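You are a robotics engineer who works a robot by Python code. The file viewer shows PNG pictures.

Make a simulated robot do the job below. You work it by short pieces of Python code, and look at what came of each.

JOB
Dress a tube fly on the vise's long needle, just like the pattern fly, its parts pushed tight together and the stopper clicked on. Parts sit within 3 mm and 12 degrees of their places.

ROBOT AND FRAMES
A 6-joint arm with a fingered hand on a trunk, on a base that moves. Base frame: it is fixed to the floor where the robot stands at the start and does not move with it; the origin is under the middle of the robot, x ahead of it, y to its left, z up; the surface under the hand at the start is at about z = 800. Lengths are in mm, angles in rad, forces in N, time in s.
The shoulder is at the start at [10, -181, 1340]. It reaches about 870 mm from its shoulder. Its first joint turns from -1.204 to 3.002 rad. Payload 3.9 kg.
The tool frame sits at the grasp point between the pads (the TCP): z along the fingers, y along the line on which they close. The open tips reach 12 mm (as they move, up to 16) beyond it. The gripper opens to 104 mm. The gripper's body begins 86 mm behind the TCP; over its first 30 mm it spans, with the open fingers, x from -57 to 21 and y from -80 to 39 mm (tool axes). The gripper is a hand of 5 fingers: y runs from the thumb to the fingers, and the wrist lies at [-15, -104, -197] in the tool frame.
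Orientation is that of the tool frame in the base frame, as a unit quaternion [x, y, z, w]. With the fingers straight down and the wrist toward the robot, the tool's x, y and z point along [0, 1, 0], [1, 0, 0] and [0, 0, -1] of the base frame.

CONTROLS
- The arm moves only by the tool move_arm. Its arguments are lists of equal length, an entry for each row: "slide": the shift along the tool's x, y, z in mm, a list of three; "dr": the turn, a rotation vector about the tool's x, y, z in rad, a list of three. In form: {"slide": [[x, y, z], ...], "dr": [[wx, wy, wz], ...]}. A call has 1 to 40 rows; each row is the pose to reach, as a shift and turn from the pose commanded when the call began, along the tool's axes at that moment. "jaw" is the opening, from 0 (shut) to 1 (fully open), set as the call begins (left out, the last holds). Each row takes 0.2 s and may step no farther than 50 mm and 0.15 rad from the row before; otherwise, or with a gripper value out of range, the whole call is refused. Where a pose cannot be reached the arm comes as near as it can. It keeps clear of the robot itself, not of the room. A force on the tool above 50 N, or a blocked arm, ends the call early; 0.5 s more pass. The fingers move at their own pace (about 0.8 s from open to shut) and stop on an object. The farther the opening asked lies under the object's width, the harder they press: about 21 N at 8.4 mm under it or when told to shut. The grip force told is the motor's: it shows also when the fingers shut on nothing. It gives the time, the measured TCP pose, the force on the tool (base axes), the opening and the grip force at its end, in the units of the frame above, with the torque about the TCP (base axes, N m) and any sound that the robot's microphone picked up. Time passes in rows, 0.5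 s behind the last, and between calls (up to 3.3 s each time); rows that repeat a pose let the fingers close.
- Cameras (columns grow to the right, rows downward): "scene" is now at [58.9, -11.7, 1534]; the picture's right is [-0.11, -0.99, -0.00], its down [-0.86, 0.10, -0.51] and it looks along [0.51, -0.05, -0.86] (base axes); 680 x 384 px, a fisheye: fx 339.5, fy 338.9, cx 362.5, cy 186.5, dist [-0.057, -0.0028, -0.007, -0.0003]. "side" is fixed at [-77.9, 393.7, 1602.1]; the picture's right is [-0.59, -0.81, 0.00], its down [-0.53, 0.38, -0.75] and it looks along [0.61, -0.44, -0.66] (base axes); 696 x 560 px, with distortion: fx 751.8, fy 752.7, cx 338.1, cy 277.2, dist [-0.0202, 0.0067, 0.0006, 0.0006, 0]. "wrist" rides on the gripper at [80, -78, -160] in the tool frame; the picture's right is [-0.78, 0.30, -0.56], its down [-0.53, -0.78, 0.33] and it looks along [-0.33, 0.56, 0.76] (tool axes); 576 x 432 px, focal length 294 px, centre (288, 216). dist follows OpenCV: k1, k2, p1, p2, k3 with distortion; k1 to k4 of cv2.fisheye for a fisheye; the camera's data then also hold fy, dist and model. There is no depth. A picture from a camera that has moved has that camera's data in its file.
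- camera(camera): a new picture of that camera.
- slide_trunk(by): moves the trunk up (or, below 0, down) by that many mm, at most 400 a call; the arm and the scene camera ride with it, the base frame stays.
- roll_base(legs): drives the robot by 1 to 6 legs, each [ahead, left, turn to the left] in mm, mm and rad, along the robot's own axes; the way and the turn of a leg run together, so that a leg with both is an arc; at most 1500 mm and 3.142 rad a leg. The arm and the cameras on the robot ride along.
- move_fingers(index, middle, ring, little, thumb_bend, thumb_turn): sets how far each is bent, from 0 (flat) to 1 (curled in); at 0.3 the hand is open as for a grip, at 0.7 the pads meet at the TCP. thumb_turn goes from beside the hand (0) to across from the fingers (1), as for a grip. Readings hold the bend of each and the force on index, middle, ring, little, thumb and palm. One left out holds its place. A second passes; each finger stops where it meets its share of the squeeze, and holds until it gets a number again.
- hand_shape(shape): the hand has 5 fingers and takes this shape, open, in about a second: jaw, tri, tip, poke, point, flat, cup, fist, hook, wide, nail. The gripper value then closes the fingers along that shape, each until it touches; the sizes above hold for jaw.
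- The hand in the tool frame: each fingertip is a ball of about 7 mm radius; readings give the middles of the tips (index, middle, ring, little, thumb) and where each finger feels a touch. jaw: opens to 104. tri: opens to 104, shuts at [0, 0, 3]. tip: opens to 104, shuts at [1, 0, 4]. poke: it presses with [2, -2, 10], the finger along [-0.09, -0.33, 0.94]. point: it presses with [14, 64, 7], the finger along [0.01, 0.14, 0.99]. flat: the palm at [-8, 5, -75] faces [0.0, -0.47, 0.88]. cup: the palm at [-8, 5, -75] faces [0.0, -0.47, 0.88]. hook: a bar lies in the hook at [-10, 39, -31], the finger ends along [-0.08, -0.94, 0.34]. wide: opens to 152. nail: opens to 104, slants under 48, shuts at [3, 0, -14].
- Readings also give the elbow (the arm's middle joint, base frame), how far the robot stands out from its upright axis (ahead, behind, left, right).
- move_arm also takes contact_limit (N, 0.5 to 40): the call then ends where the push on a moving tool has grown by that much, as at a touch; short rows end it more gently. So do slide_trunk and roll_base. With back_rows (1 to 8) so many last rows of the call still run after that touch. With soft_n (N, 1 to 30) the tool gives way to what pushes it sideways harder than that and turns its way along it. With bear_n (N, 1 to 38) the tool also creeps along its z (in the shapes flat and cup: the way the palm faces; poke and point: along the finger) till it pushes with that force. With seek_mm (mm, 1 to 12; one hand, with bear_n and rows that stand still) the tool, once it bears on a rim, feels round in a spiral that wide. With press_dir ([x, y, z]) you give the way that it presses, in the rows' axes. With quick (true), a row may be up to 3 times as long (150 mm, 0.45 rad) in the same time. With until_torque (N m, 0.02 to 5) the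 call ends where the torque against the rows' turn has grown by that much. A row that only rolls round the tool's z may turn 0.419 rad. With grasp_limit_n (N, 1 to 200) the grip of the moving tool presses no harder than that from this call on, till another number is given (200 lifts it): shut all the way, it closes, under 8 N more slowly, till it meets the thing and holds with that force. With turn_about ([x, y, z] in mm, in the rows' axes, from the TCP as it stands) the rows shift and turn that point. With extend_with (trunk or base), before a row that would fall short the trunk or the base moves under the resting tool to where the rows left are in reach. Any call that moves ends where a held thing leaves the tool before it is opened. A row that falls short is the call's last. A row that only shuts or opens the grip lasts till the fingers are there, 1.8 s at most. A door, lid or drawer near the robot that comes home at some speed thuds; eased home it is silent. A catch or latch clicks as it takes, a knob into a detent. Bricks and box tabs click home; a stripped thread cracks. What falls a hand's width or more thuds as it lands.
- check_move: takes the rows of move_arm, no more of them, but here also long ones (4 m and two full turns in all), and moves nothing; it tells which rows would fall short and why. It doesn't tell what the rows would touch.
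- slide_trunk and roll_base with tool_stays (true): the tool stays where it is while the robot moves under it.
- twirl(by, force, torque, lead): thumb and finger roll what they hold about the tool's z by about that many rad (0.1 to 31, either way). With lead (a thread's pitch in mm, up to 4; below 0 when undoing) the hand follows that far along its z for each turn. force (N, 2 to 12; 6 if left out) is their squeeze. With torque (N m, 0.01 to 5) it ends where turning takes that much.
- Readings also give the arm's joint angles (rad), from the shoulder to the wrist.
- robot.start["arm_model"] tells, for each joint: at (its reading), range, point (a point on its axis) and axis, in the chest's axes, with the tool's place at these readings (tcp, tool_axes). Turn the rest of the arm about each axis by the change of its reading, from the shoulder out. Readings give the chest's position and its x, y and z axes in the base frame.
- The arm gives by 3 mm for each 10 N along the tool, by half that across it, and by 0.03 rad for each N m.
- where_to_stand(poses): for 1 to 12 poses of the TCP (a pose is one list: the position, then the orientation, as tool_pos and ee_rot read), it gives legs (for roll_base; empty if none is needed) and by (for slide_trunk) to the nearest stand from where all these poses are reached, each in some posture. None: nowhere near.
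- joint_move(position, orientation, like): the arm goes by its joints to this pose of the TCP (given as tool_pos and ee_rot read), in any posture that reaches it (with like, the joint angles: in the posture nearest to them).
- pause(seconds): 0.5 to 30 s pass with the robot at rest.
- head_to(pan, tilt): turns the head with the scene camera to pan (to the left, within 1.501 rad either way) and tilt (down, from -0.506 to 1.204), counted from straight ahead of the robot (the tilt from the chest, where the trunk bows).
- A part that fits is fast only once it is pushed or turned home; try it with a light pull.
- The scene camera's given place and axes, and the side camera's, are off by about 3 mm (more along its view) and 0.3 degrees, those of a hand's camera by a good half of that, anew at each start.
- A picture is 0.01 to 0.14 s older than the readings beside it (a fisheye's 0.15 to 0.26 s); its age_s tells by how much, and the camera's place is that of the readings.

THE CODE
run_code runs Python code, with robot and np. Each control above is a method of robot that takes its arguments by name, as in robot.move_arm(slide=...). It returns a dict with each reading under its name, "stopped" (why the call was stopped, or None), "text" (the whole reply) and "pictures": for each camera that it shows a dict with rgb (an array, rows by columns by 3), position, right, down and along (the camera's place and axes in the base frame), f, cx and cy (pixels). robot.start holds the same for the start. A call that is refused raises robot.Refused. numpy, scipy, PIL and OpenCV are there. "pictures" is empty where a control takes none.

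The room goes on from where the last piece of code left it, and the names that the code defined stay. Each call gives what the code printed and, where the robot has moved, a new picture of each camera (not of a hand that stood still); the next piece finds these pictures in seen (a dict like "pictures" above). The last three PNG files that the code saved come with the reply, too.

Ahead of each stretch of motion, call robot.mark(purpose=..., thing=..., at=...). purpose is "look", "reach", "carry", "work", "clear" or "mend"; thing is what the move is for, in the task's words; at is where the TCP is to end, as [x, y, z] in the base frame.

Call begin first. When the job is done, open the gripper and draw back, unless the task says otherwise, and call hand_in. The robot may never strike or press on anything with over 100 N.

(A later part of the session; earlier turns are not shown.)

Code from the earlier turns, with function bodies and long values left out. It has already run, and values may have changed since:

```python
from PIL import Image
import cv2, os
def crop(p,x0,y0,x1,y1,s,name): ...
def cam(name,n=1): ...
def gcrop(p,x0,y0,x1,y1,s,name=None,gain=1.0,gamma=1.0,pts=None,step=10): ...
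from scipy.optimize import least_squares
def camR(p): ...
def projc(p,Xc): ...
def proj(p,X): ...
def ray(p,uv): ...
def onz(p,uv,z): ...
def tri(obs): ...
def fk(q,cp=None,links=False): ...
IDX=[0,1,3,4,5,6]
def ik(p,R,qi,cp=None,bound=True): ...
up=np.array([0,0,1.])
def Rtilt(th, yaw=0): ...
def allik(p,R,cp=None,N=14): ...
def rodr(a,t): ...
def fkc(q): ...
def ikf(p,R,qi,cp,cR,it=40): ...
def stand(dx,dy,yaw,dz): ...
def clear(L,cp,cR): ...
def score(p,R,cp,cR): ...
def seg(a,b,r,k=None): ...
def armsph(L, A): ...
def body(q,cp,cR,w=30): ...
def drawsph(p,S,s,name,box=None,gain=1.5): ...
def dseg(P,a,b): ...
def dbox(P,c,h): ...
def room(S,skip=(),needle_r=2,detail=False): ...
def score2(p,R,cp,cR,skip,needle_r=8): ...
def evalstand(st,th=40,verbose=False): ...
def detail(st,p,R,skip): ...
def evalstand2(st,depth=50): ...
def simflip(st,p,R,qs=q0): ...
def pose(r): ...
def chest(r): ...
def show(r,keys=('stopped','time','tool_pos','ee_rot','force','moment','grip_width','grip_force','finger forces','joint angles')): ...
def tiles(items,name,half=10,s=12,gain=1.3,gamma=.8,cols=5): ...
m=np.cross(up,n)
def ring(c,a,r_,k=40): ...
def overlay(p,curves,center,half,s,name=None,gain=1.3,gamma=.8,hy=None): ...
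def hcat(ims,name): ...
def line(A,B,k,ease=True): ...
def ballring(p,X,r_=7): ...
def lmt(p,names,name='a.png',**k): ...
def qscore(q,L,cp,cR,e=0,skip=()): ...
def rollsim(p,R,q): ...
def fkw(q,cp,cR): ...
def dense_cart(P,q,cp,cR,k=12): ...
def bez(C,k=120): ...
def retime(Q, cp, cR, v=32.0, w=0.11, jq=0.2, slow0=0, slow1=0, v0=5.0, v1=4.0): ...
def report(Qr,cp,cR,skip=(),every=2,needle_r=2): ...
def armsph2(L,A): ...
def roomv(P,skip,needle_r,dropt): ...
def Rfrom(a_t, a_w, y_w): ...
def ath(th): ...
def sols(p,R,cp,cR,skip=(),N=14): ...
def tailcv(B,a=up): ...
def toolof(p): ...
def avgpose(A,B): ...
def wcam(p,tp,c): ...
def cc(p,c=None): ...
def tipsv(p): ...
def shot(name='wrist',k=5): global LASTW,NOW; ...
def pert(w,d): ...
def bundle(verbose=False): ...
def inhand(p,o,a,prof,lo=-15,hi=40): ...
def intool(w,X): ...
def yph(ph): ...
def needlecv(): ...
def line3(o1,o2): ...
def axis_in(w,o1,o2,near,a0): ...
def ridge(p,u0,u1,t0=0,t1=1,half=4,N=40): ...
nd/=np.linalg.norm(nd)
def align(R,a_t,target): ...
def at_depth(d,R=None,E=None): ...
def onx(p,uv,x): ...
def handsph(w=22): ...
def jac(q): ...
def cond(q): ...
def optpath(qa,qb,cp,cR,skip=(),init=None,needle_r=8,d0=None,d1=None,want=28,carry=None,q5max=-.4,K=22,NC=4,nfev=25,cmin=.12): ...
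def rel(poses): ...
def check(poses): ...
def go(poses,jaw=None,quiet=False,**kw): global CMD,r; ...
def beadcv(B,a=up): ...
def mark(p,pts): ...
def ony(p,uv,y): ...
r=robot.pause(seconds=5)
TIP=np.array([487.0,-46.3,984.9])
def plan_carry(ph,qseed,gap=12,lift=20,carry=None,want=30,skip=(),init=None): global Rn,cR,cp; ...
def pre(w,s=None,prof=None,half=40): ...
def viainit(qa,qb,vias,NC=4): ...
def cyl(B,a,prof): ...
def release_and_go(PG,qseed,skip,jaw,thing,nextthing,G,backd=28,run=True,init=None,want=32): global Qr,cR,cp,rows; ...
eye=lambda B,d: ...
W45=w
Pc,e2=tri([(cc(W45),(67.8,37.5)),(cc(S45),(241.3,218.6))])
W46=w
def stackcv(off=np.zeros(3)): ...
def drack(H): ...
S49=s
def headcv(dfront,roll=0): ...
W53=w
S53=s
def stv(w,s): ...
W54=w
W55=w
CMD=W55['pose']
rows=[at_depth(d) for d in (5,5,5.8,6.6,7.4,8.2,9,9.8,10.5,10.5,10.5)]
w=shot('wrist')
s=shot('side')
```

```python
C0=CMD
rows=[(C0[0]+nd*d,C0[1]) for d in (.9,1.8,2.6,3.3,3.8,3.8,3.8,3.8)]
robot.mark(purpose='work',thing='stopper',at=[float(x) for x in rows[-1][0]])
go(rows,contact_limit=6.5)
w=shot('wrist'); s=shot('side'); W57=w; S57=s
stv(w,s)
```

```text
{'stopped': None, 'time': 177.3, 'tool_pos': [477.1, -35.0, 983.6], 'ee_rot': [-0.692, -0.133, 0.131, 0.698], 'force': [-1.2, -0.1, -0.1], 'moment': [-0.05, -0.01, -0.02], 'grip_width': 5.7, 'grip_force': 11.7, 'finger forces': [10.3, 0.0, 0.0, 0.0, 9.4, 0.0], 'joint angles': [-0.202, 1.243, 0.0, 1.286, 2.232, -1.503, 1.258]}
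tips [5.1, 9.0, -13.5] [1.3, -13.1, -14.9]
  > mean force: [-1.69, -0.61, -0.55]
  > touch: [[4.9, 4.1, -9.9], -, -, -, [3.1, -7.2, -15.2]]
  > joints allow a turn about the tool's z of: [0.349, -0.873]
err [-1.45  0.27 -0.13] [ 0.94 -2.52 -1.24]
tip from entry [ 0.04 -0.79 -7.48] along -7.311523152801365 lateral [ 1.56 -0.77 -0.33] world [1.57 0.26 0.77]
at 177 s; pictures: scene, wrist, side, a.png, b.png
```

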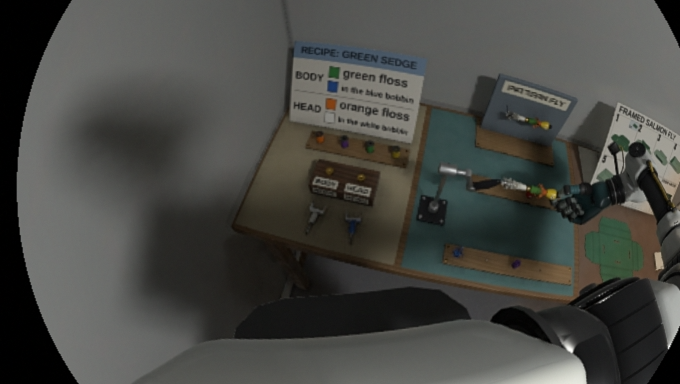

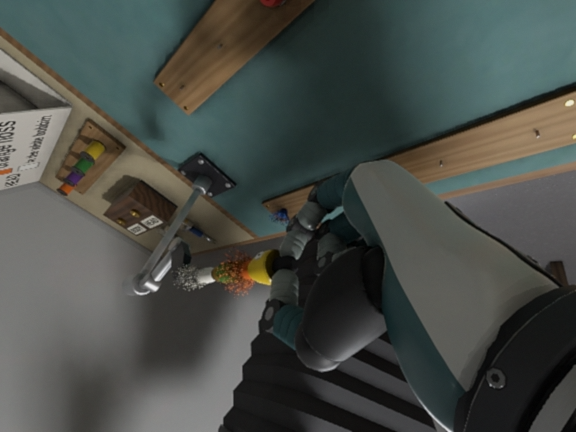

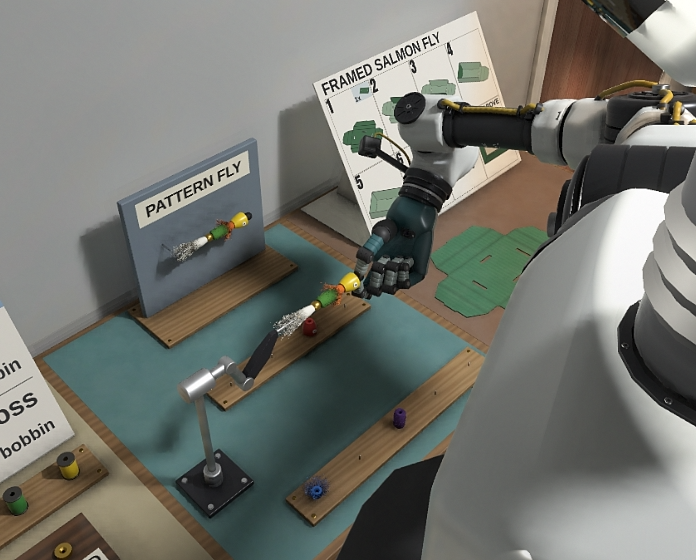

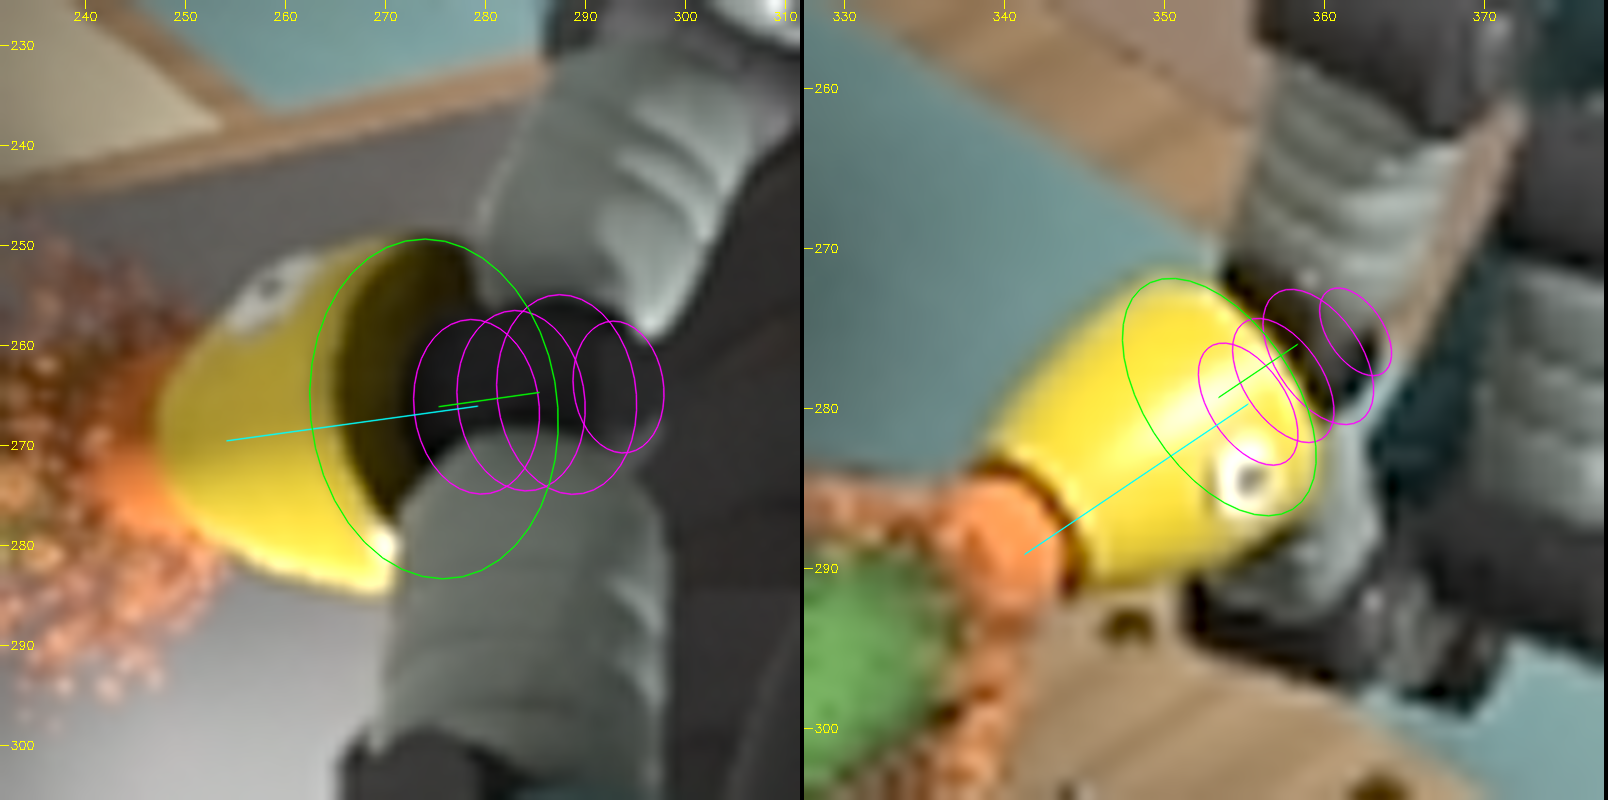

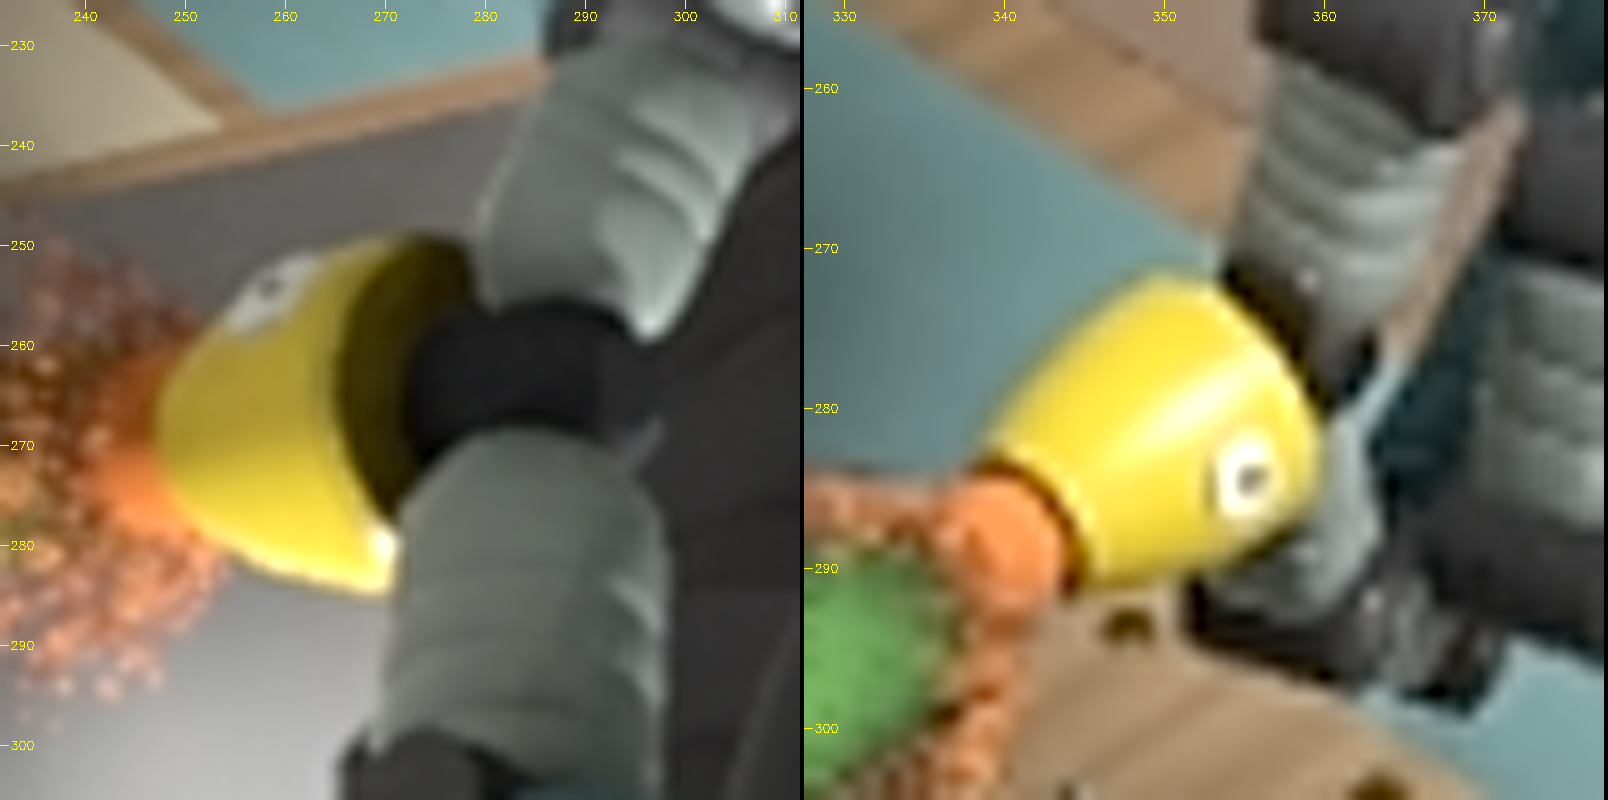

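```python
C0=CMD
rows=[(C0[0]+nd*d,C0[1]) for d in (.7,1.4,2.1,2.1,2.1,2.1)]
robot.mark(purpose='work',thing='stopper',at=[float(x) for x in rows[-1][0]])
go(rows,contact_limit=4)
w=shot('wrist'); s=shot('side'); W58=w; S58=s
stv(w,s)
```

```text
{'stopped': None, 'time': 178.7, 'tool_pos': [478.6, -35.4, 984.7], 'ee_rot': [-0.691, -0.133, 0.131, 0.698], 'force': [-0.7, 2.6, -0.8], 'moment': [-0.03, -0.04, -0.02], 'grip_width': 5.6, 'grip_force': 11.6, 'finger forces': [10.4, 0.0, 0.1, 0.0, 9.2, 0.1], 'joint angles': [-0.202, 1.243, 0.0, 1.279, 2.234, -1.508, 1.251]}
tips [3.0, 9.2, -12.1] [2.8, -13.3, -15.0]
  > mean force: [-0.35, 2.29, -1.05]
  > touch: [[3.5, 3.8, -11.1], -, -, -, [4.5, -6.7, -13.9]]
  > joints allow a turn about the tool's z of: [0.349, -0.873]
err [-0.3   1.94  0.98] [ 2.34 -2.26 -0.98]
tip from entry [-1.36  0.51 -6.05] along -6.1998532832875055 lateral [-0.07  0.53  0.01] world [-0.07 -0.01 -0.53]
at 179 s; pictures: scene, wrist, side, a.png, b.png
```

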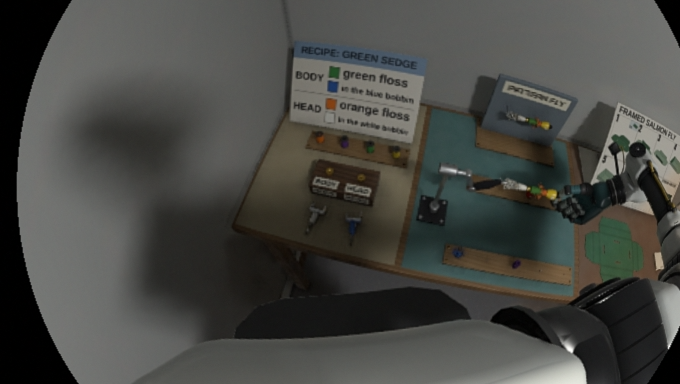

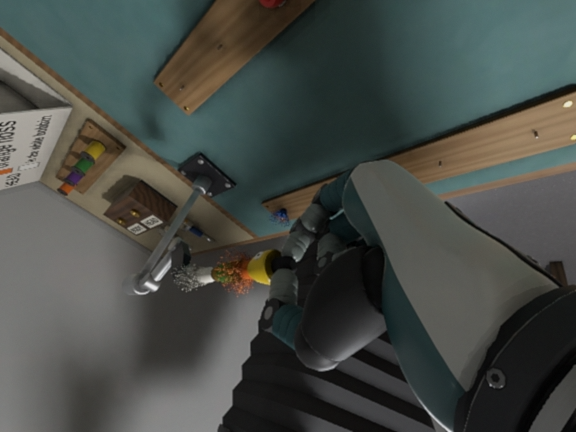

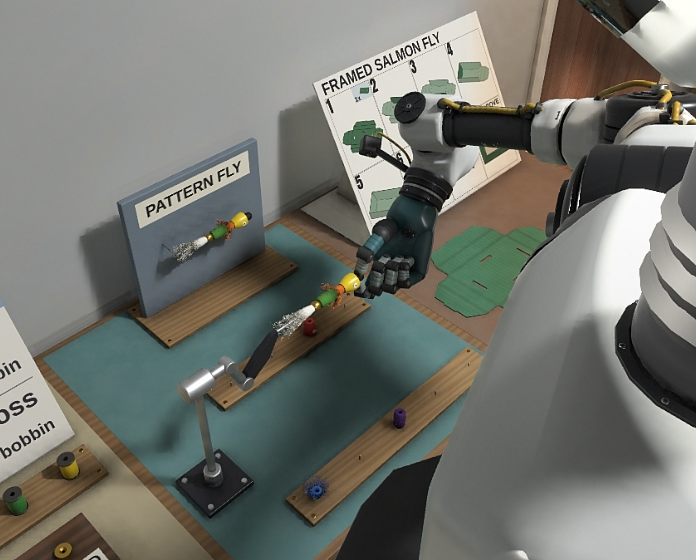

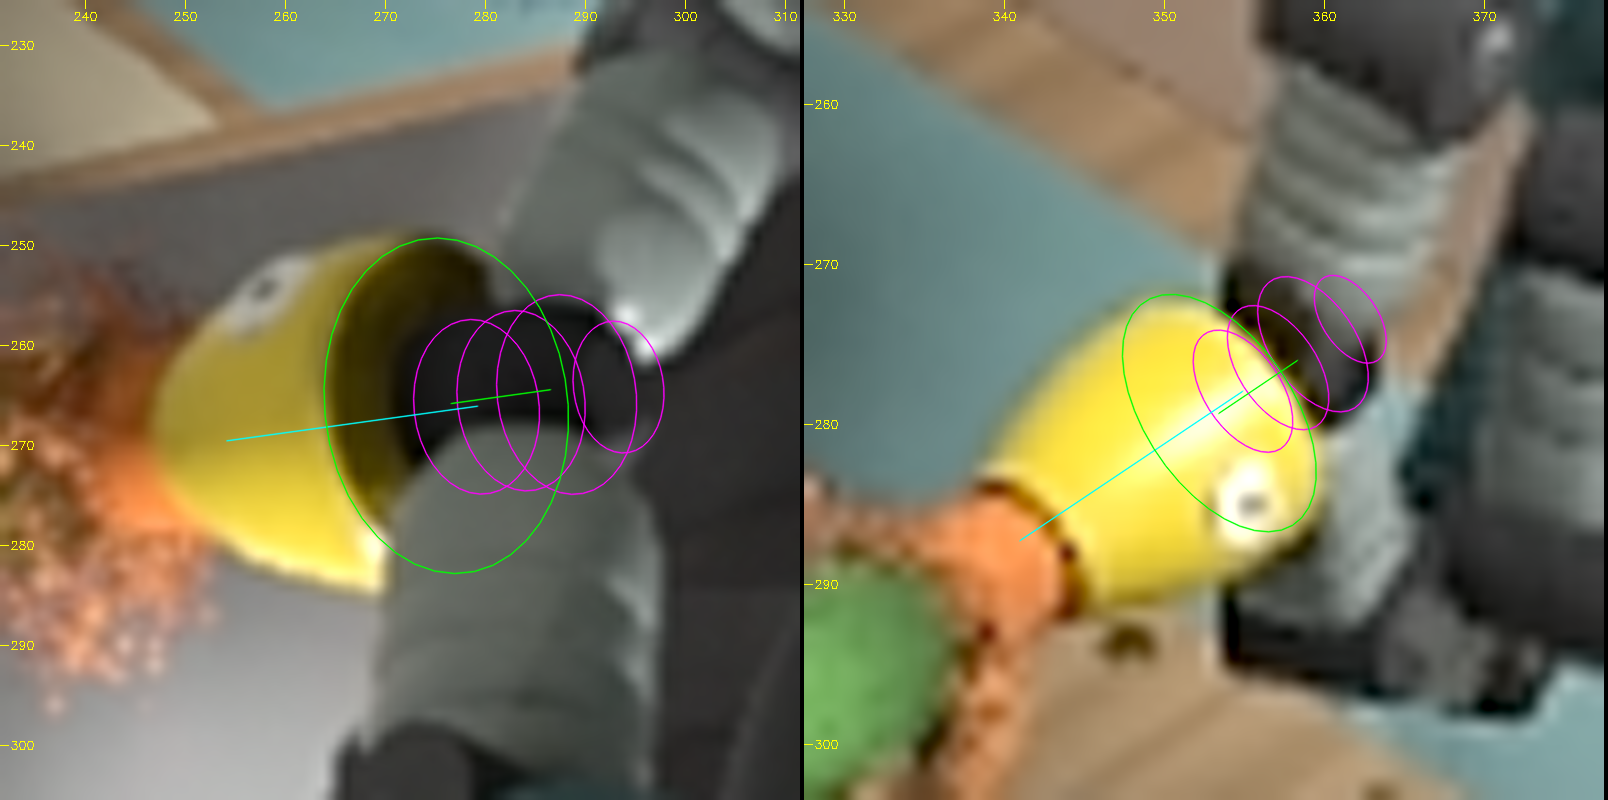

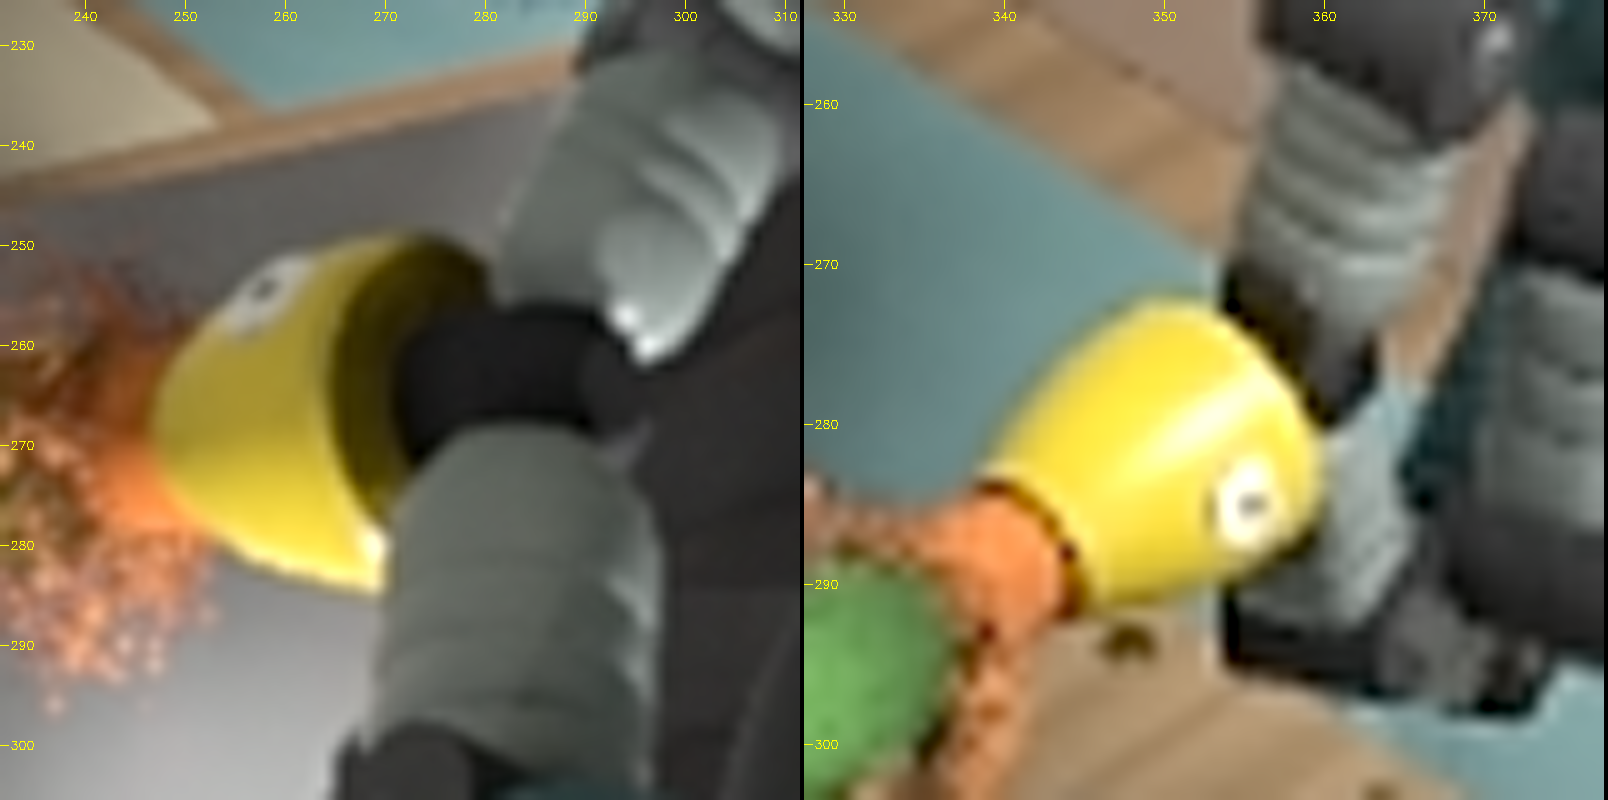

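```python
def fitroll(obs,C0,ax):
    # obs: (cam, uv, side) ; returns roll of the near eye above horizontal and its place along the axis
    def f(x):
        e=-m*np.cos(x[0])+up*np.sin(x[0]); return np.concatenate([proj(q,C0+ax*x[1]+e*10.6*sg)-np.array(uv) for q,uv,sg in obs])
    s_=least_squares(f,[0,0]); return np.degrees(s_.x[0]).round(1),s_.x[1].round(1),f(s_.x).round(2)
sag=-up*.4
print('side',fitroll([(cc(S58),(355.5,285.0),1)],TIP+sag,-nd))
for W_,uv in ((W53,(241.7,258.5)),(W54,(249.2,254.8)),(W55,(255.3,253.2)),(W58,(257.9,254.4))):
    print('wrist',fitroll([(cc(W_),uv,-1)],TIP+sag,-nd))
def headcv(dfront,roll=0,sg=1):
    B=TIP+sag-nd*dfront; e=-m*np.cos(roll)+up*np.sin(roll)
    return cyl(B,-nd,[(0,9.3),(4,10.8),(12,9.5),(22,6)])+[(B-nd*6.5+e*10.6*sg,3),(TIP,1)]
hcat([overlay(W53,headcv(8.5,0,-1),TIP-nd*16,25,15,gain=1.2),overlay(S53,headcv(8.5),TIP-nd*16,18,20,gain=1.)],'a.png')
```

```text
side (np.float64(-85.4), np.float64(5.8), array([-0., -0.]))
wrist (np.float64(23.6), np.float64(17.8), array([-0.,  0.]))
wrist (np.float64(32.4), np.float64(21.6), array([-0.,  0.]))
wrist (np.float64(26.9), np.float64(21.2), array([0., 0.]))
wrist (np.float64(17.2), np.float64(18.6), array([0., 0.]))
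at 179 s; pictures: a.png
```

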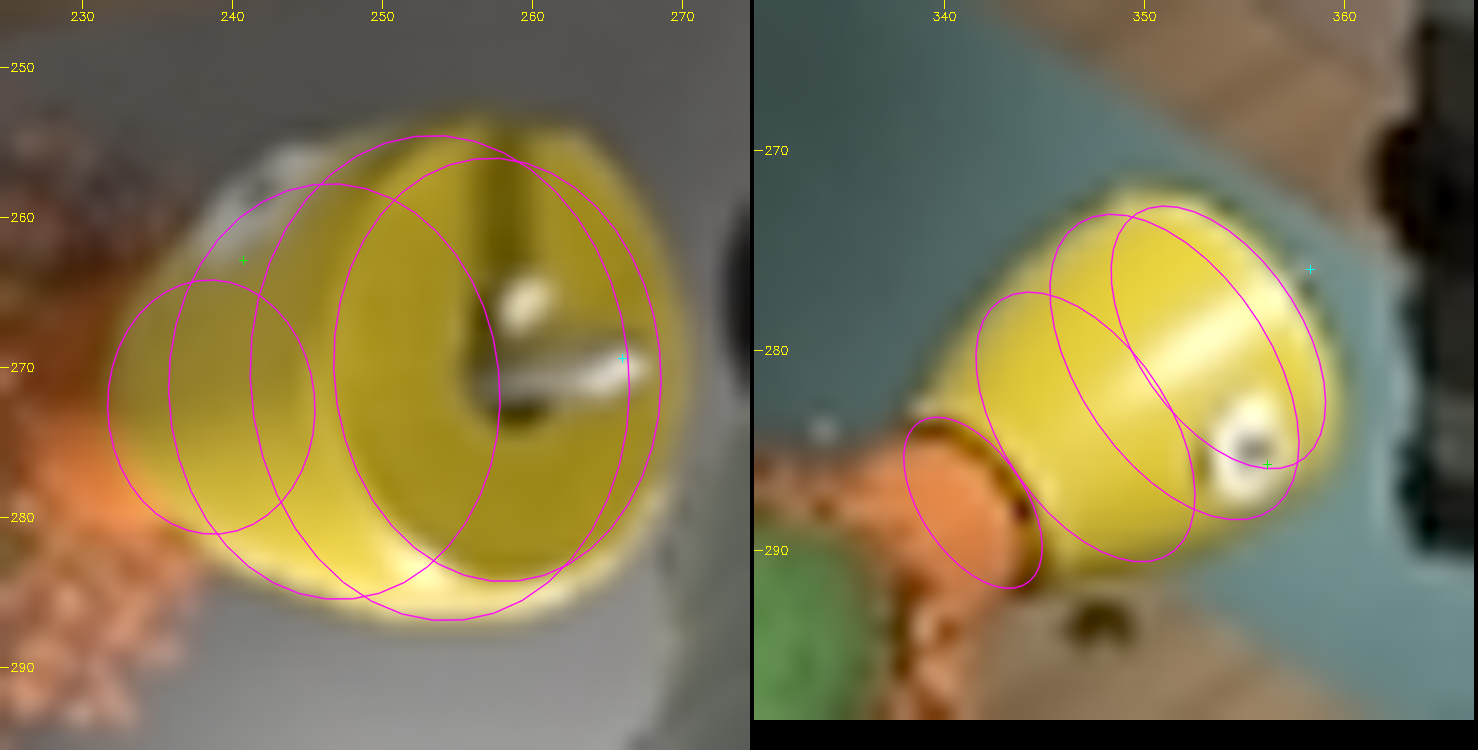

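```python
from scipy.ndimage import map_coordinates
def rect(p,C,ax,L=22,Wd=16,res=.1):
    # picture resampled on the plane through the axis that faces the camera
    q=cc(p); v=q['position']-C; v-=ax*(v@ax); v/=np.linalg.norm(v); b=np.cross(v,ax)
    if b[2]<0: b=-b
    S,T=np.meshgrid(np.arange(-L,L,res),np.arange(Wd,-Wd,-res)); X=C+S[...,None]*ax+T[...,None]*b
    U=proj(q,X.reshape(-1,3)); im=p['rgbf'] if 'rgbf' in p else p['rgb'].astype(float)
    out=np.stack([map_coordinates(im[...,c],[U[:,1],U[:,0]],order=3).reshape(S.shape) for c in range(3)],-1)
    return out,v,b
PAT=Pc-nd*0
ims=[]
for p,C in ((S53,TIP-nd*16),(W53,TIP-nd*16),(S49,TIP-nd*16),(S53,PAT),(W46,PAT),(W45,PAT)):
    o,v,b=rect(p,C,nd); print(np.degrees(np.arctan2(v[2],abs(v@m))).round(1),np.sign(v@m),o.max())
    o=np.clip(o*(255 if o.max()<3 else 1),0,255).astype(np.uint8).copy()
    for t in range(-14,15,2):
        y=int((16-t)*10); cv2.line(o,(0,y),(12 if t else 440,y),(255,0,0),1); cv2.putText(o,str(t),(14,y+4),0,.35,(255,0,0),1)
    ims.append(o)
Image.fromarray(np.vstack([np.hstack(ims[:3]),np.hstack(ims[3:])])).resize((1650,800),Image.BICUBIC).save('a.png')
```

```text
51.7 -1.0 264.6584
35.2 1.0 235.83199
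51.7 -1.0 265.21725
42.0 -1.0 261.08145
-1.1 -1.0 244.63608
-0.8 -1.0 243.89633
at 179 s; pictures: a.png
```

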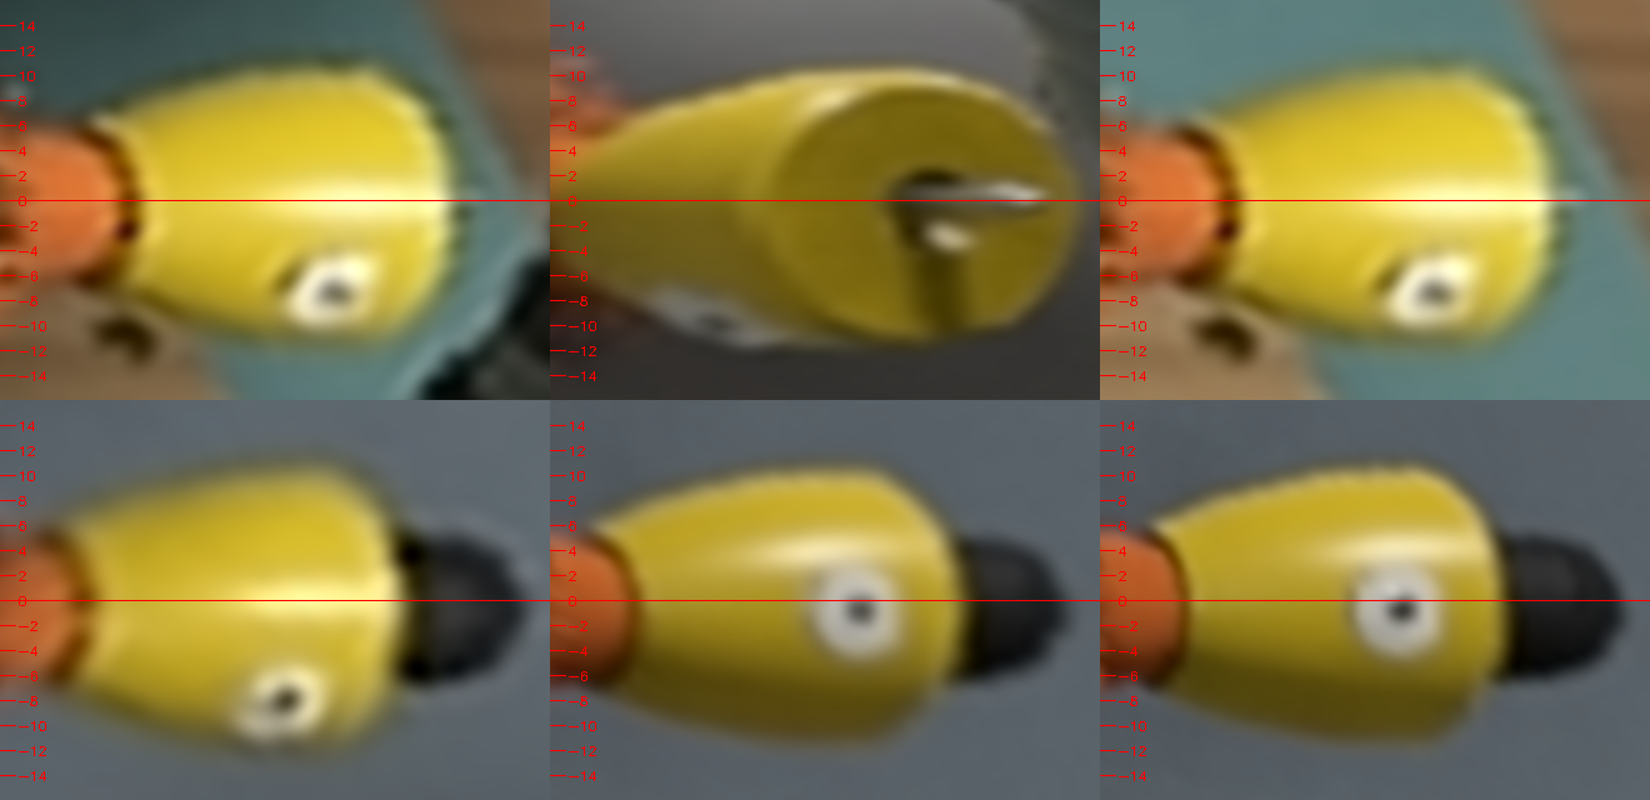

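```python
pt,Rt=W53['pose']; H=handsph(10); H=np.c_[pt+H[:,:3]@Rt.T,H[:,3]]
Hs=handsph(10); sel=[i for i in range(len(Hs)) if -14<Hs[i,0]<-7 and Hs[i,2]>-55]
print(Hs[sel].round(1))
hcat([overlay(W53,[(ballring(cc(W53),H[i,:3],H[i,3]),1) for i in sel],(310,255),45,9,gain=2.),overlay(S53,[(ballring(cc(S53),H[i,:3],H[i,3]),1) for i in sel],(385,272),35,11,gain=1.6)],'a.png')
hcat([overlay(W53,[],(310,255),45,9,gain=2.),overlay(S53,[],(385,272),35,11,gain=1.6)],'b.png')
cp,cR=chest(r)
for th in (-5,0,4,8):
    for ph in (-120,-113,-106,-99,-92):
        R=Rfrom(ath(th),nd,yph(ph)); P=TIP-nd*12.5-R@np.array([3,-.8,-14.2])
        q,e,mg,L=ikf(P,R,np.array(r['joint angles']),cp,cR)
        X=P+Hs[:,:3]@R.T; dd=dseg(X,TIP-nd*5,TIP-nd*1.5)-5.8-Hs[:,3]
        print(th,ph,q[IDX].round(2),round(mg,2),round(cond(q),2),dd[sel].min().round(1))
```

```text
[[ -9.   -4.  -50.    7.5]
 [ -9.3  -1.7 -44.7   7.5]
 [ -9.7   0.7 -39.3   7.5]
 [-10.    3.  -34.    7.5]
 [-10.    3.  -34.    8. ]
 [-10.2   8.8 -33.    8. ]
 [-10.5  14.5 -32.    8. ]
 [-10.8  20.2 -31.    8. ]
 [-11.   26.  -30.    8. ]
 [-11.   26.  -30.    9. ]
 [-10.8  26.7 -37.    9. ]
 [-10.7  27.3 -44.    9. ]
 [-10.5  28.  -51.    9. ]]
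-5 -120 [ 0.06  1.07  1.14  2.06 -1.89  1.82] 0.12 -0.18 1.6
-5 -113 [-0.03  1.13  1.21  2.12 -1.75  1.71] 0.26 -0.18 1.6
-5 -106 [-0.13  1.19  1.28  2.19 -1.61  1.59] 0.4 -0.18 1.6
-5 -99 [-0.24  1.26  1.33  2.28 -1.47  1.46] 0.54 -0.16 1.6
-5 -92 [-0.34  1.33  1.37  2.38 -1.32  1.31] 0.48 -0.15 1.6
0 -120 [-0.06  1.15  1.23  2.15 -1.74  1.86] 0.27 -0.18 2.4
0 -113 [-0.16  1.21  1.29  2.23 -1.59  1.74] 0.41 -0.17 2.4
0 -106 [-0.27  1.28  1.34  2.31 -1.45  1.6 ] 0.55 -0.16 2.4
0 -99 [-0.38  1.35  1.38  2.42 -1.3   1.45] 0.44 -0.14 2.4
0 -92 [-0.49  1.43  1.41  2.56 -1.17  1.26] 0.31 -0.12 2.4
4 -120 [-0.16  1.22  1.3   2.23 -1.61  1.89] 0.4 -0.17 3.0
4 -113 [-0.27  1.29  1.35  2.32 -1.46  1.75] 0.54 -0.16 3.0
4 -106 [-0.39  1.37  1.39  2.43 -1.31  1.59] 0.43 -0.14 3.0
4 -99 [-0.51  1.45  1.42  2.57 -1.17  1.4 ] 0.29 -0.11 3.0
4 -92 [-0.63  1.53  1.42  2.75 -1.06  1.18] 0.11 -0.08 3.0
8 -120 [-0.27  1.3   1.36  2.32 -1.47  1.9 ] 0.53 -0.15 3.7
8 -113 [-0.4   1.38  1.41  2.43 -1.32  1.73] 0.43 -0.13 3.7
8 -106 [-0.53  1.48  1.43  2.59 -1.17  1.53] 0.27 -0.1 3.7
8 -99 [-0.67  1.58  1.43  2.8  -1.05  1.29] 0.06 -0.07 3.7
8 -92 [-0.86  1.7   1.4   3.12 -0.98  0.97] -0.25 -0.02 3.7
at 179 s; pictures: a.png, b.png
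```

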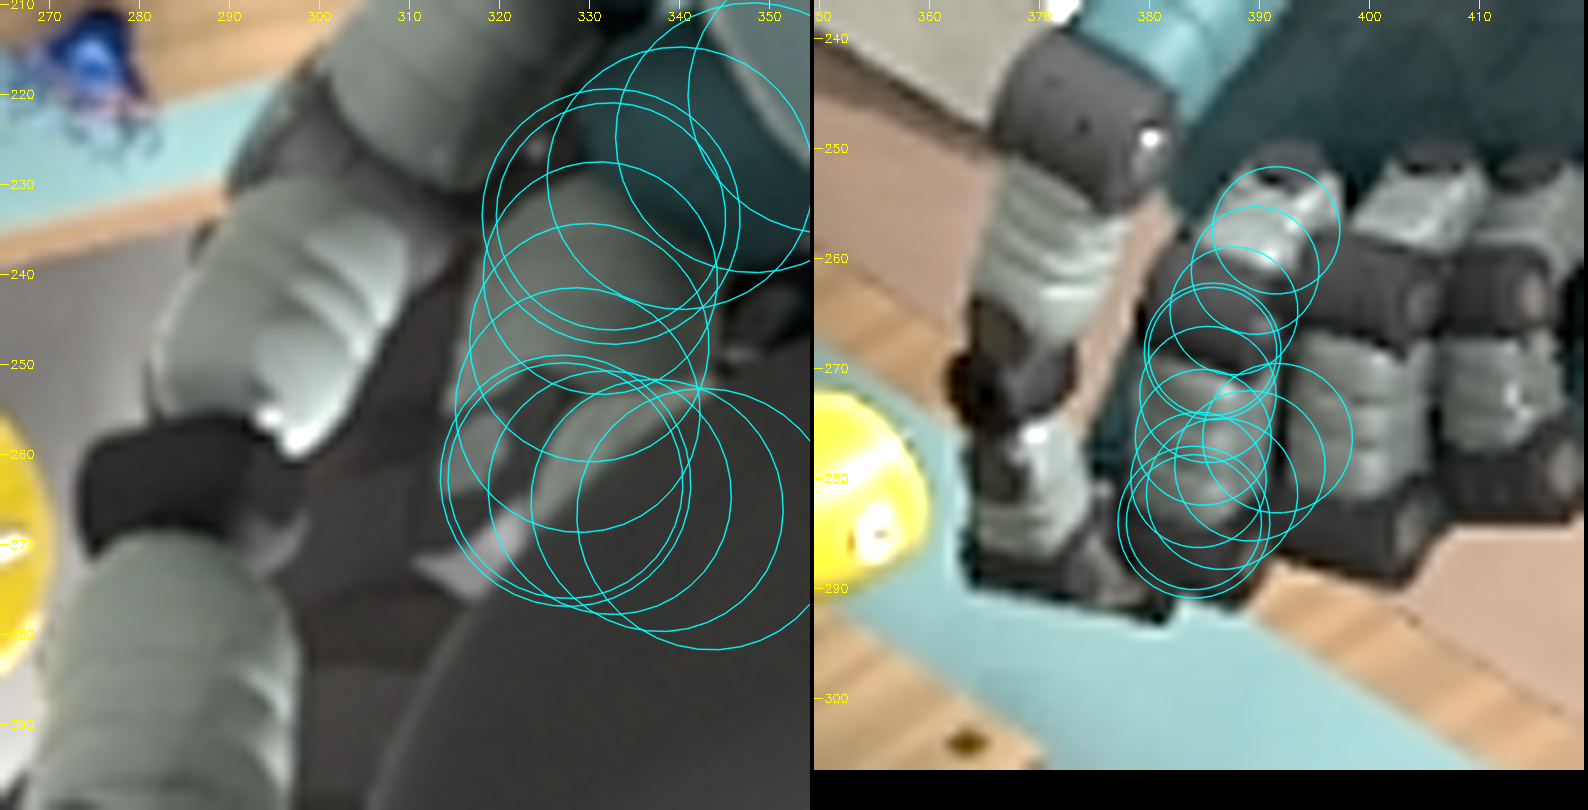

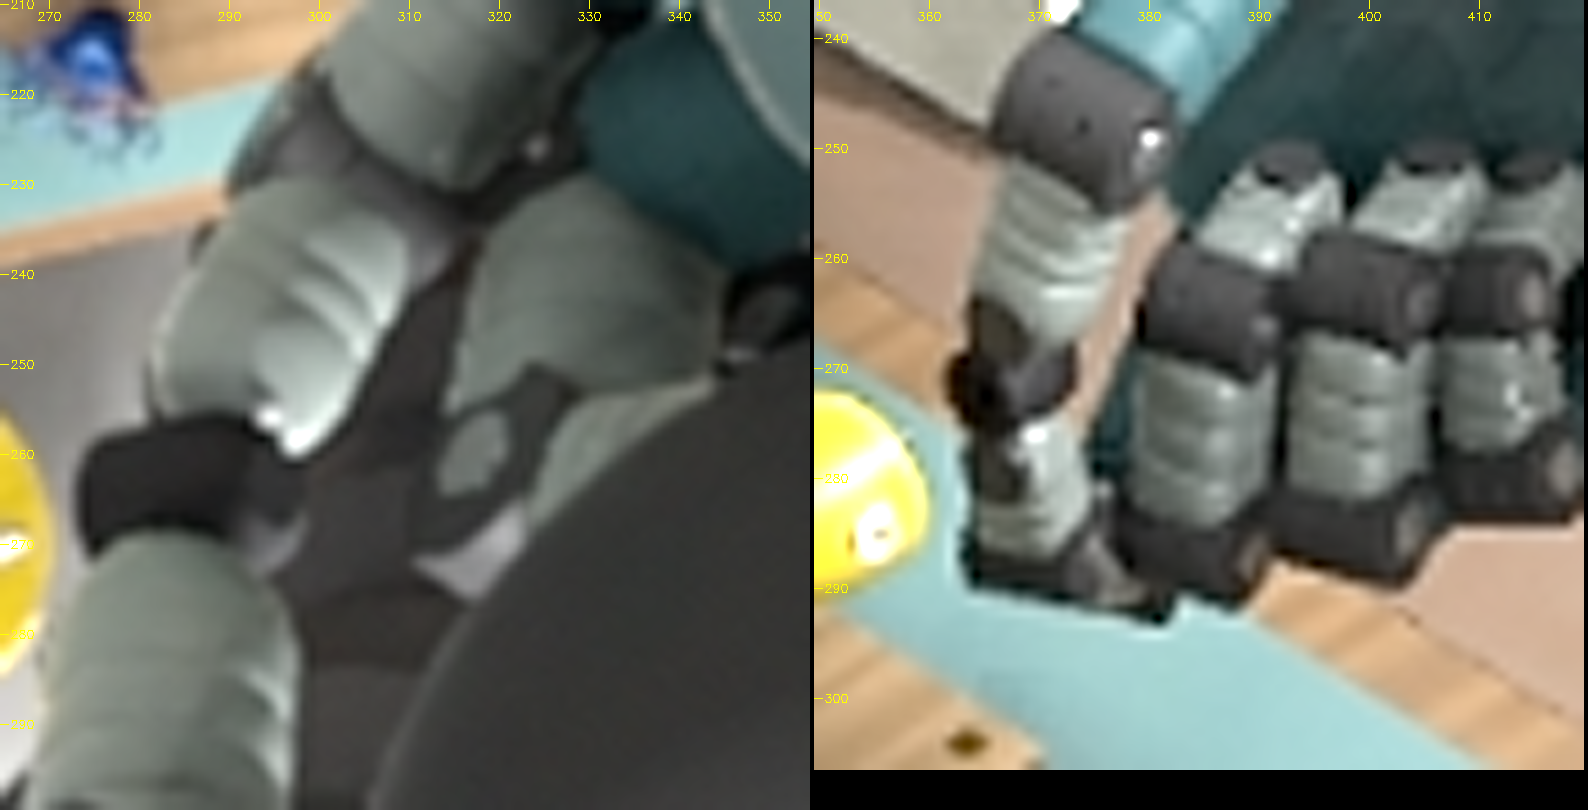

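```python
AX=TIP-up*.3
def headpose(ph,th=2,dep=12,o=np.array([4.2,-.7,-14.2])):
    R=Rfrom(ath(th),nd,yph(ph)); return (AX-nd*dep-R@o,R)
C0=CMD; C1=W58['pose']
print(C0[0],C1[0])
H0=headpose(-110)
rows=[C0]+line(C0,H0,8); check(rows)
robot.mark(purpose='mend',thing='yellow head',at=[float(x) for x in H0[0]])
go([C0],jaw=.33)
go(rows[1:],contact_limit=2.5)
w=shot('wrist'); s=shot('side'); W59=w; S59=s
print('axis in tool',intool(w,AX-nd*12))
tv=tipsv(w)
hcat([overlay(w,headcv(8.5,0,-1)+[(ballring(w,t),1) for t in tv],TIP-nd*12,40,10,gain=1.6),overlay(s,[],TIP-nd*12,28,14,gain=1.2)],'a.png')
```

```text
[478.9  -37.34 983.72] [478.71 -35.75 984.25]
max steps 3.0 0.078
every row is in reach
{'stopped': None, 'time': 180.2, 'tool_pos': [479.4, -36.5, 983.9], 'ee_rot': [-0.691, -0.133, 0.131, 0.698], 'force': [-0.1, 0.1, -0.3], 'moment': [-0.02, -0.01, 0.04], 'grip_width': 35.4, 'grip_force': 0.0, 'finger forces': [0.0, 0.0, 0.0, 0.1, 0.0, 0.0], 'joint angles': [-0.202, 1.244, 0.0, 1.279, 2.236, -1.508, 1.251]}
tips [2.4, 24.9, -15.0] [1.9, -24.4, -14.5]
  > mean force: [-0.01, 0.74, -0.07]
  > joints allow a turn about the tool's z of: [0.349, -0.873]
err [0.5  0.84 0.18] [ 2.34 -2.26 -0.98]
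{'stopped': None, 'time': 182.2, 'tool_pos': [478.4, -21.0, 984.1], 'ee_rot': [0.705, -0.074, -0.168, -0.685], 'force': [-0.4, 0.3, -0.1], 'moment': [-0.02, 0.0, 0.0], 'grip_width': 34.6, 'grip_force': 0.1, 'finger forces': [0.1, 0.1, 0.1, 0.0, 0.1, 0.0], 'joint angles': [-0.298, 1.309, 0.0, 1.368, 2.344, -1.431, 1.669]}
tips [2.4, 24.9, -15.0] [1.9, -24.4, -14.5]
  > joints allow a turn about the tool's z of: [0.349, -0.349]
err [-0.56 -0.05 -1.24] [ 2.4  -3.65  1.96]
axis in tool [  4.41  -1.02 -14.69]
at 182 s; pictures: scene, wrist, side, a.png
```

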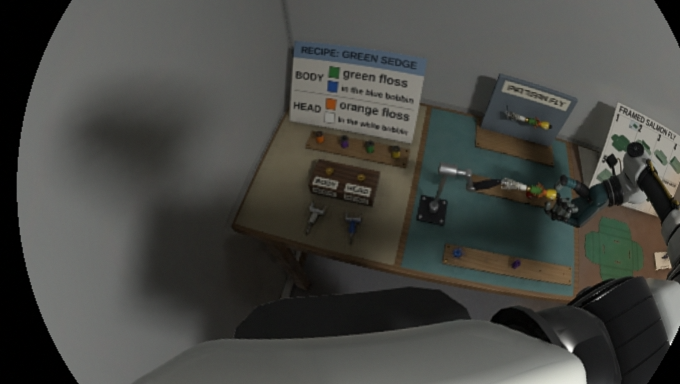

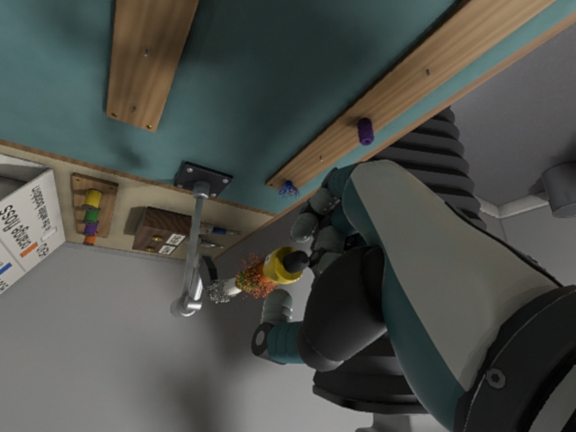

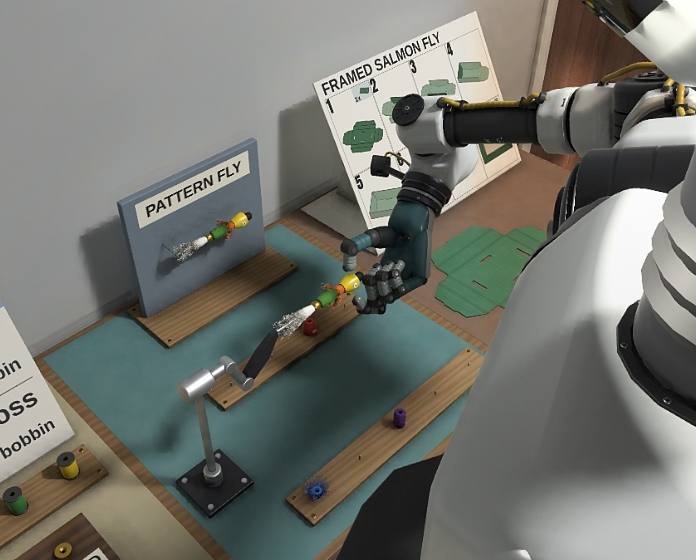

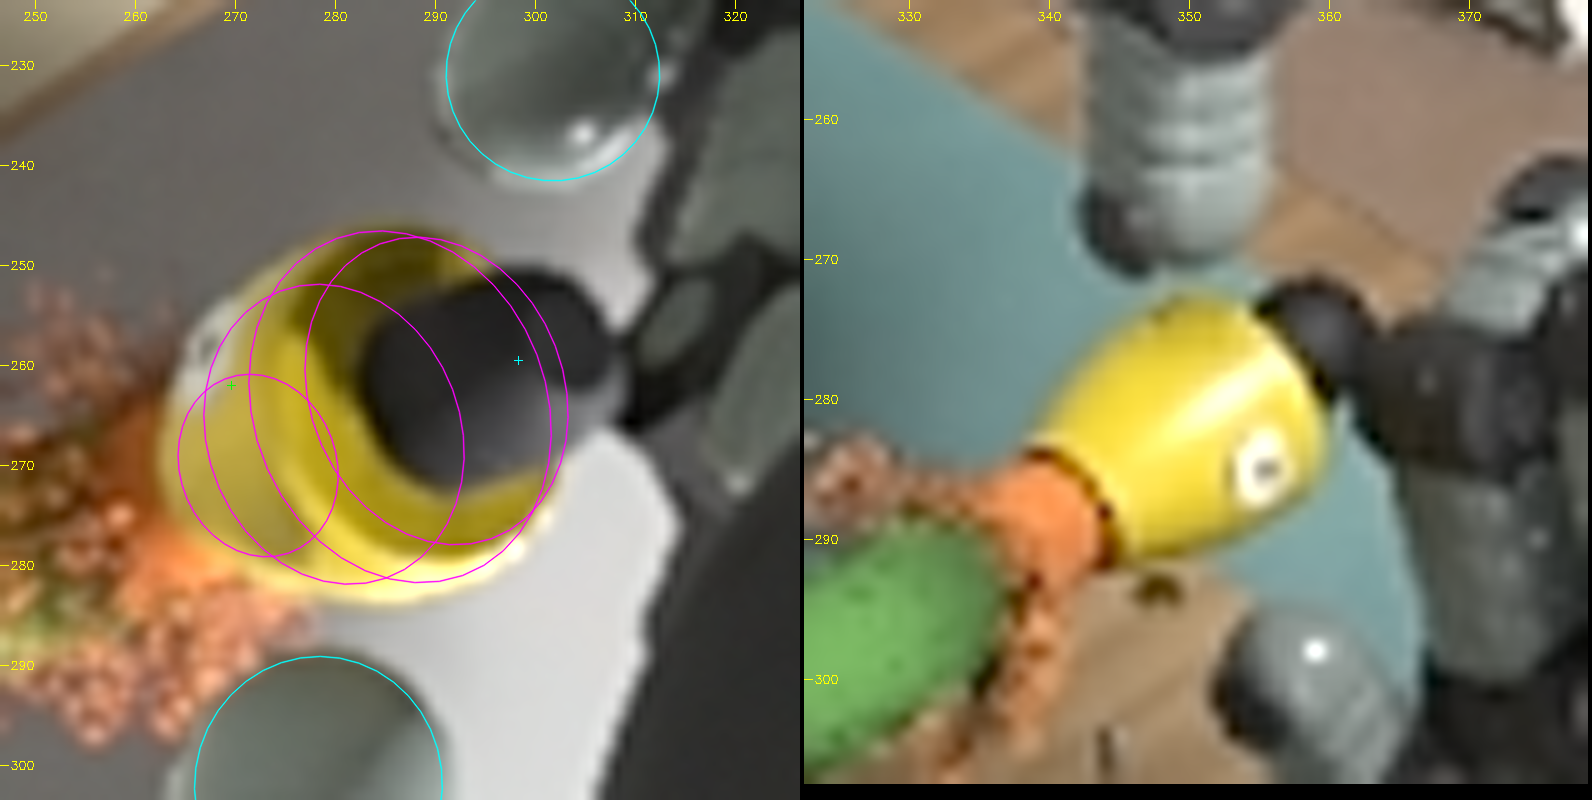

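```python
def rollview(items,name='a.png'):
    ims=[]
    for p,C in items:
        o,v,b=rect(p,C,nd); print('elev',np.degrees(np.arctan2(v[2],abs(v@m))).round(1),'side',np.sign(v@m),'perp dist',round(float((cc(p)['position']-C)@v)))
        o=np.clip(o*1.1,0,255).astype(np.uint8).copy(); o=cv2.resize(o,None,fx=1.8,fy=1.8,interpolation=cv2.INTER_CUBIC)
        for t in range(-14,15,1):
            y=int((16-t)*18); cv2.line(o,(0,y),(12 if t else 792,y),(255,0,0),1)
            if t%2==0: cv2.putText(o,str(t),(14,y+4),0,.4,(255,0,0),1)
        ims.append(o)
    Image.fromarray(np.hstack(ims)).save(name)
rollview([(S59,TIP-nd*16),(W59,TIP-nd*16)])
```

```text
elev 51.7 side -1.0 perp dist 785
elev 27.5 side 1.0 perp dist 103
at 182 s; pictures: a.png
```

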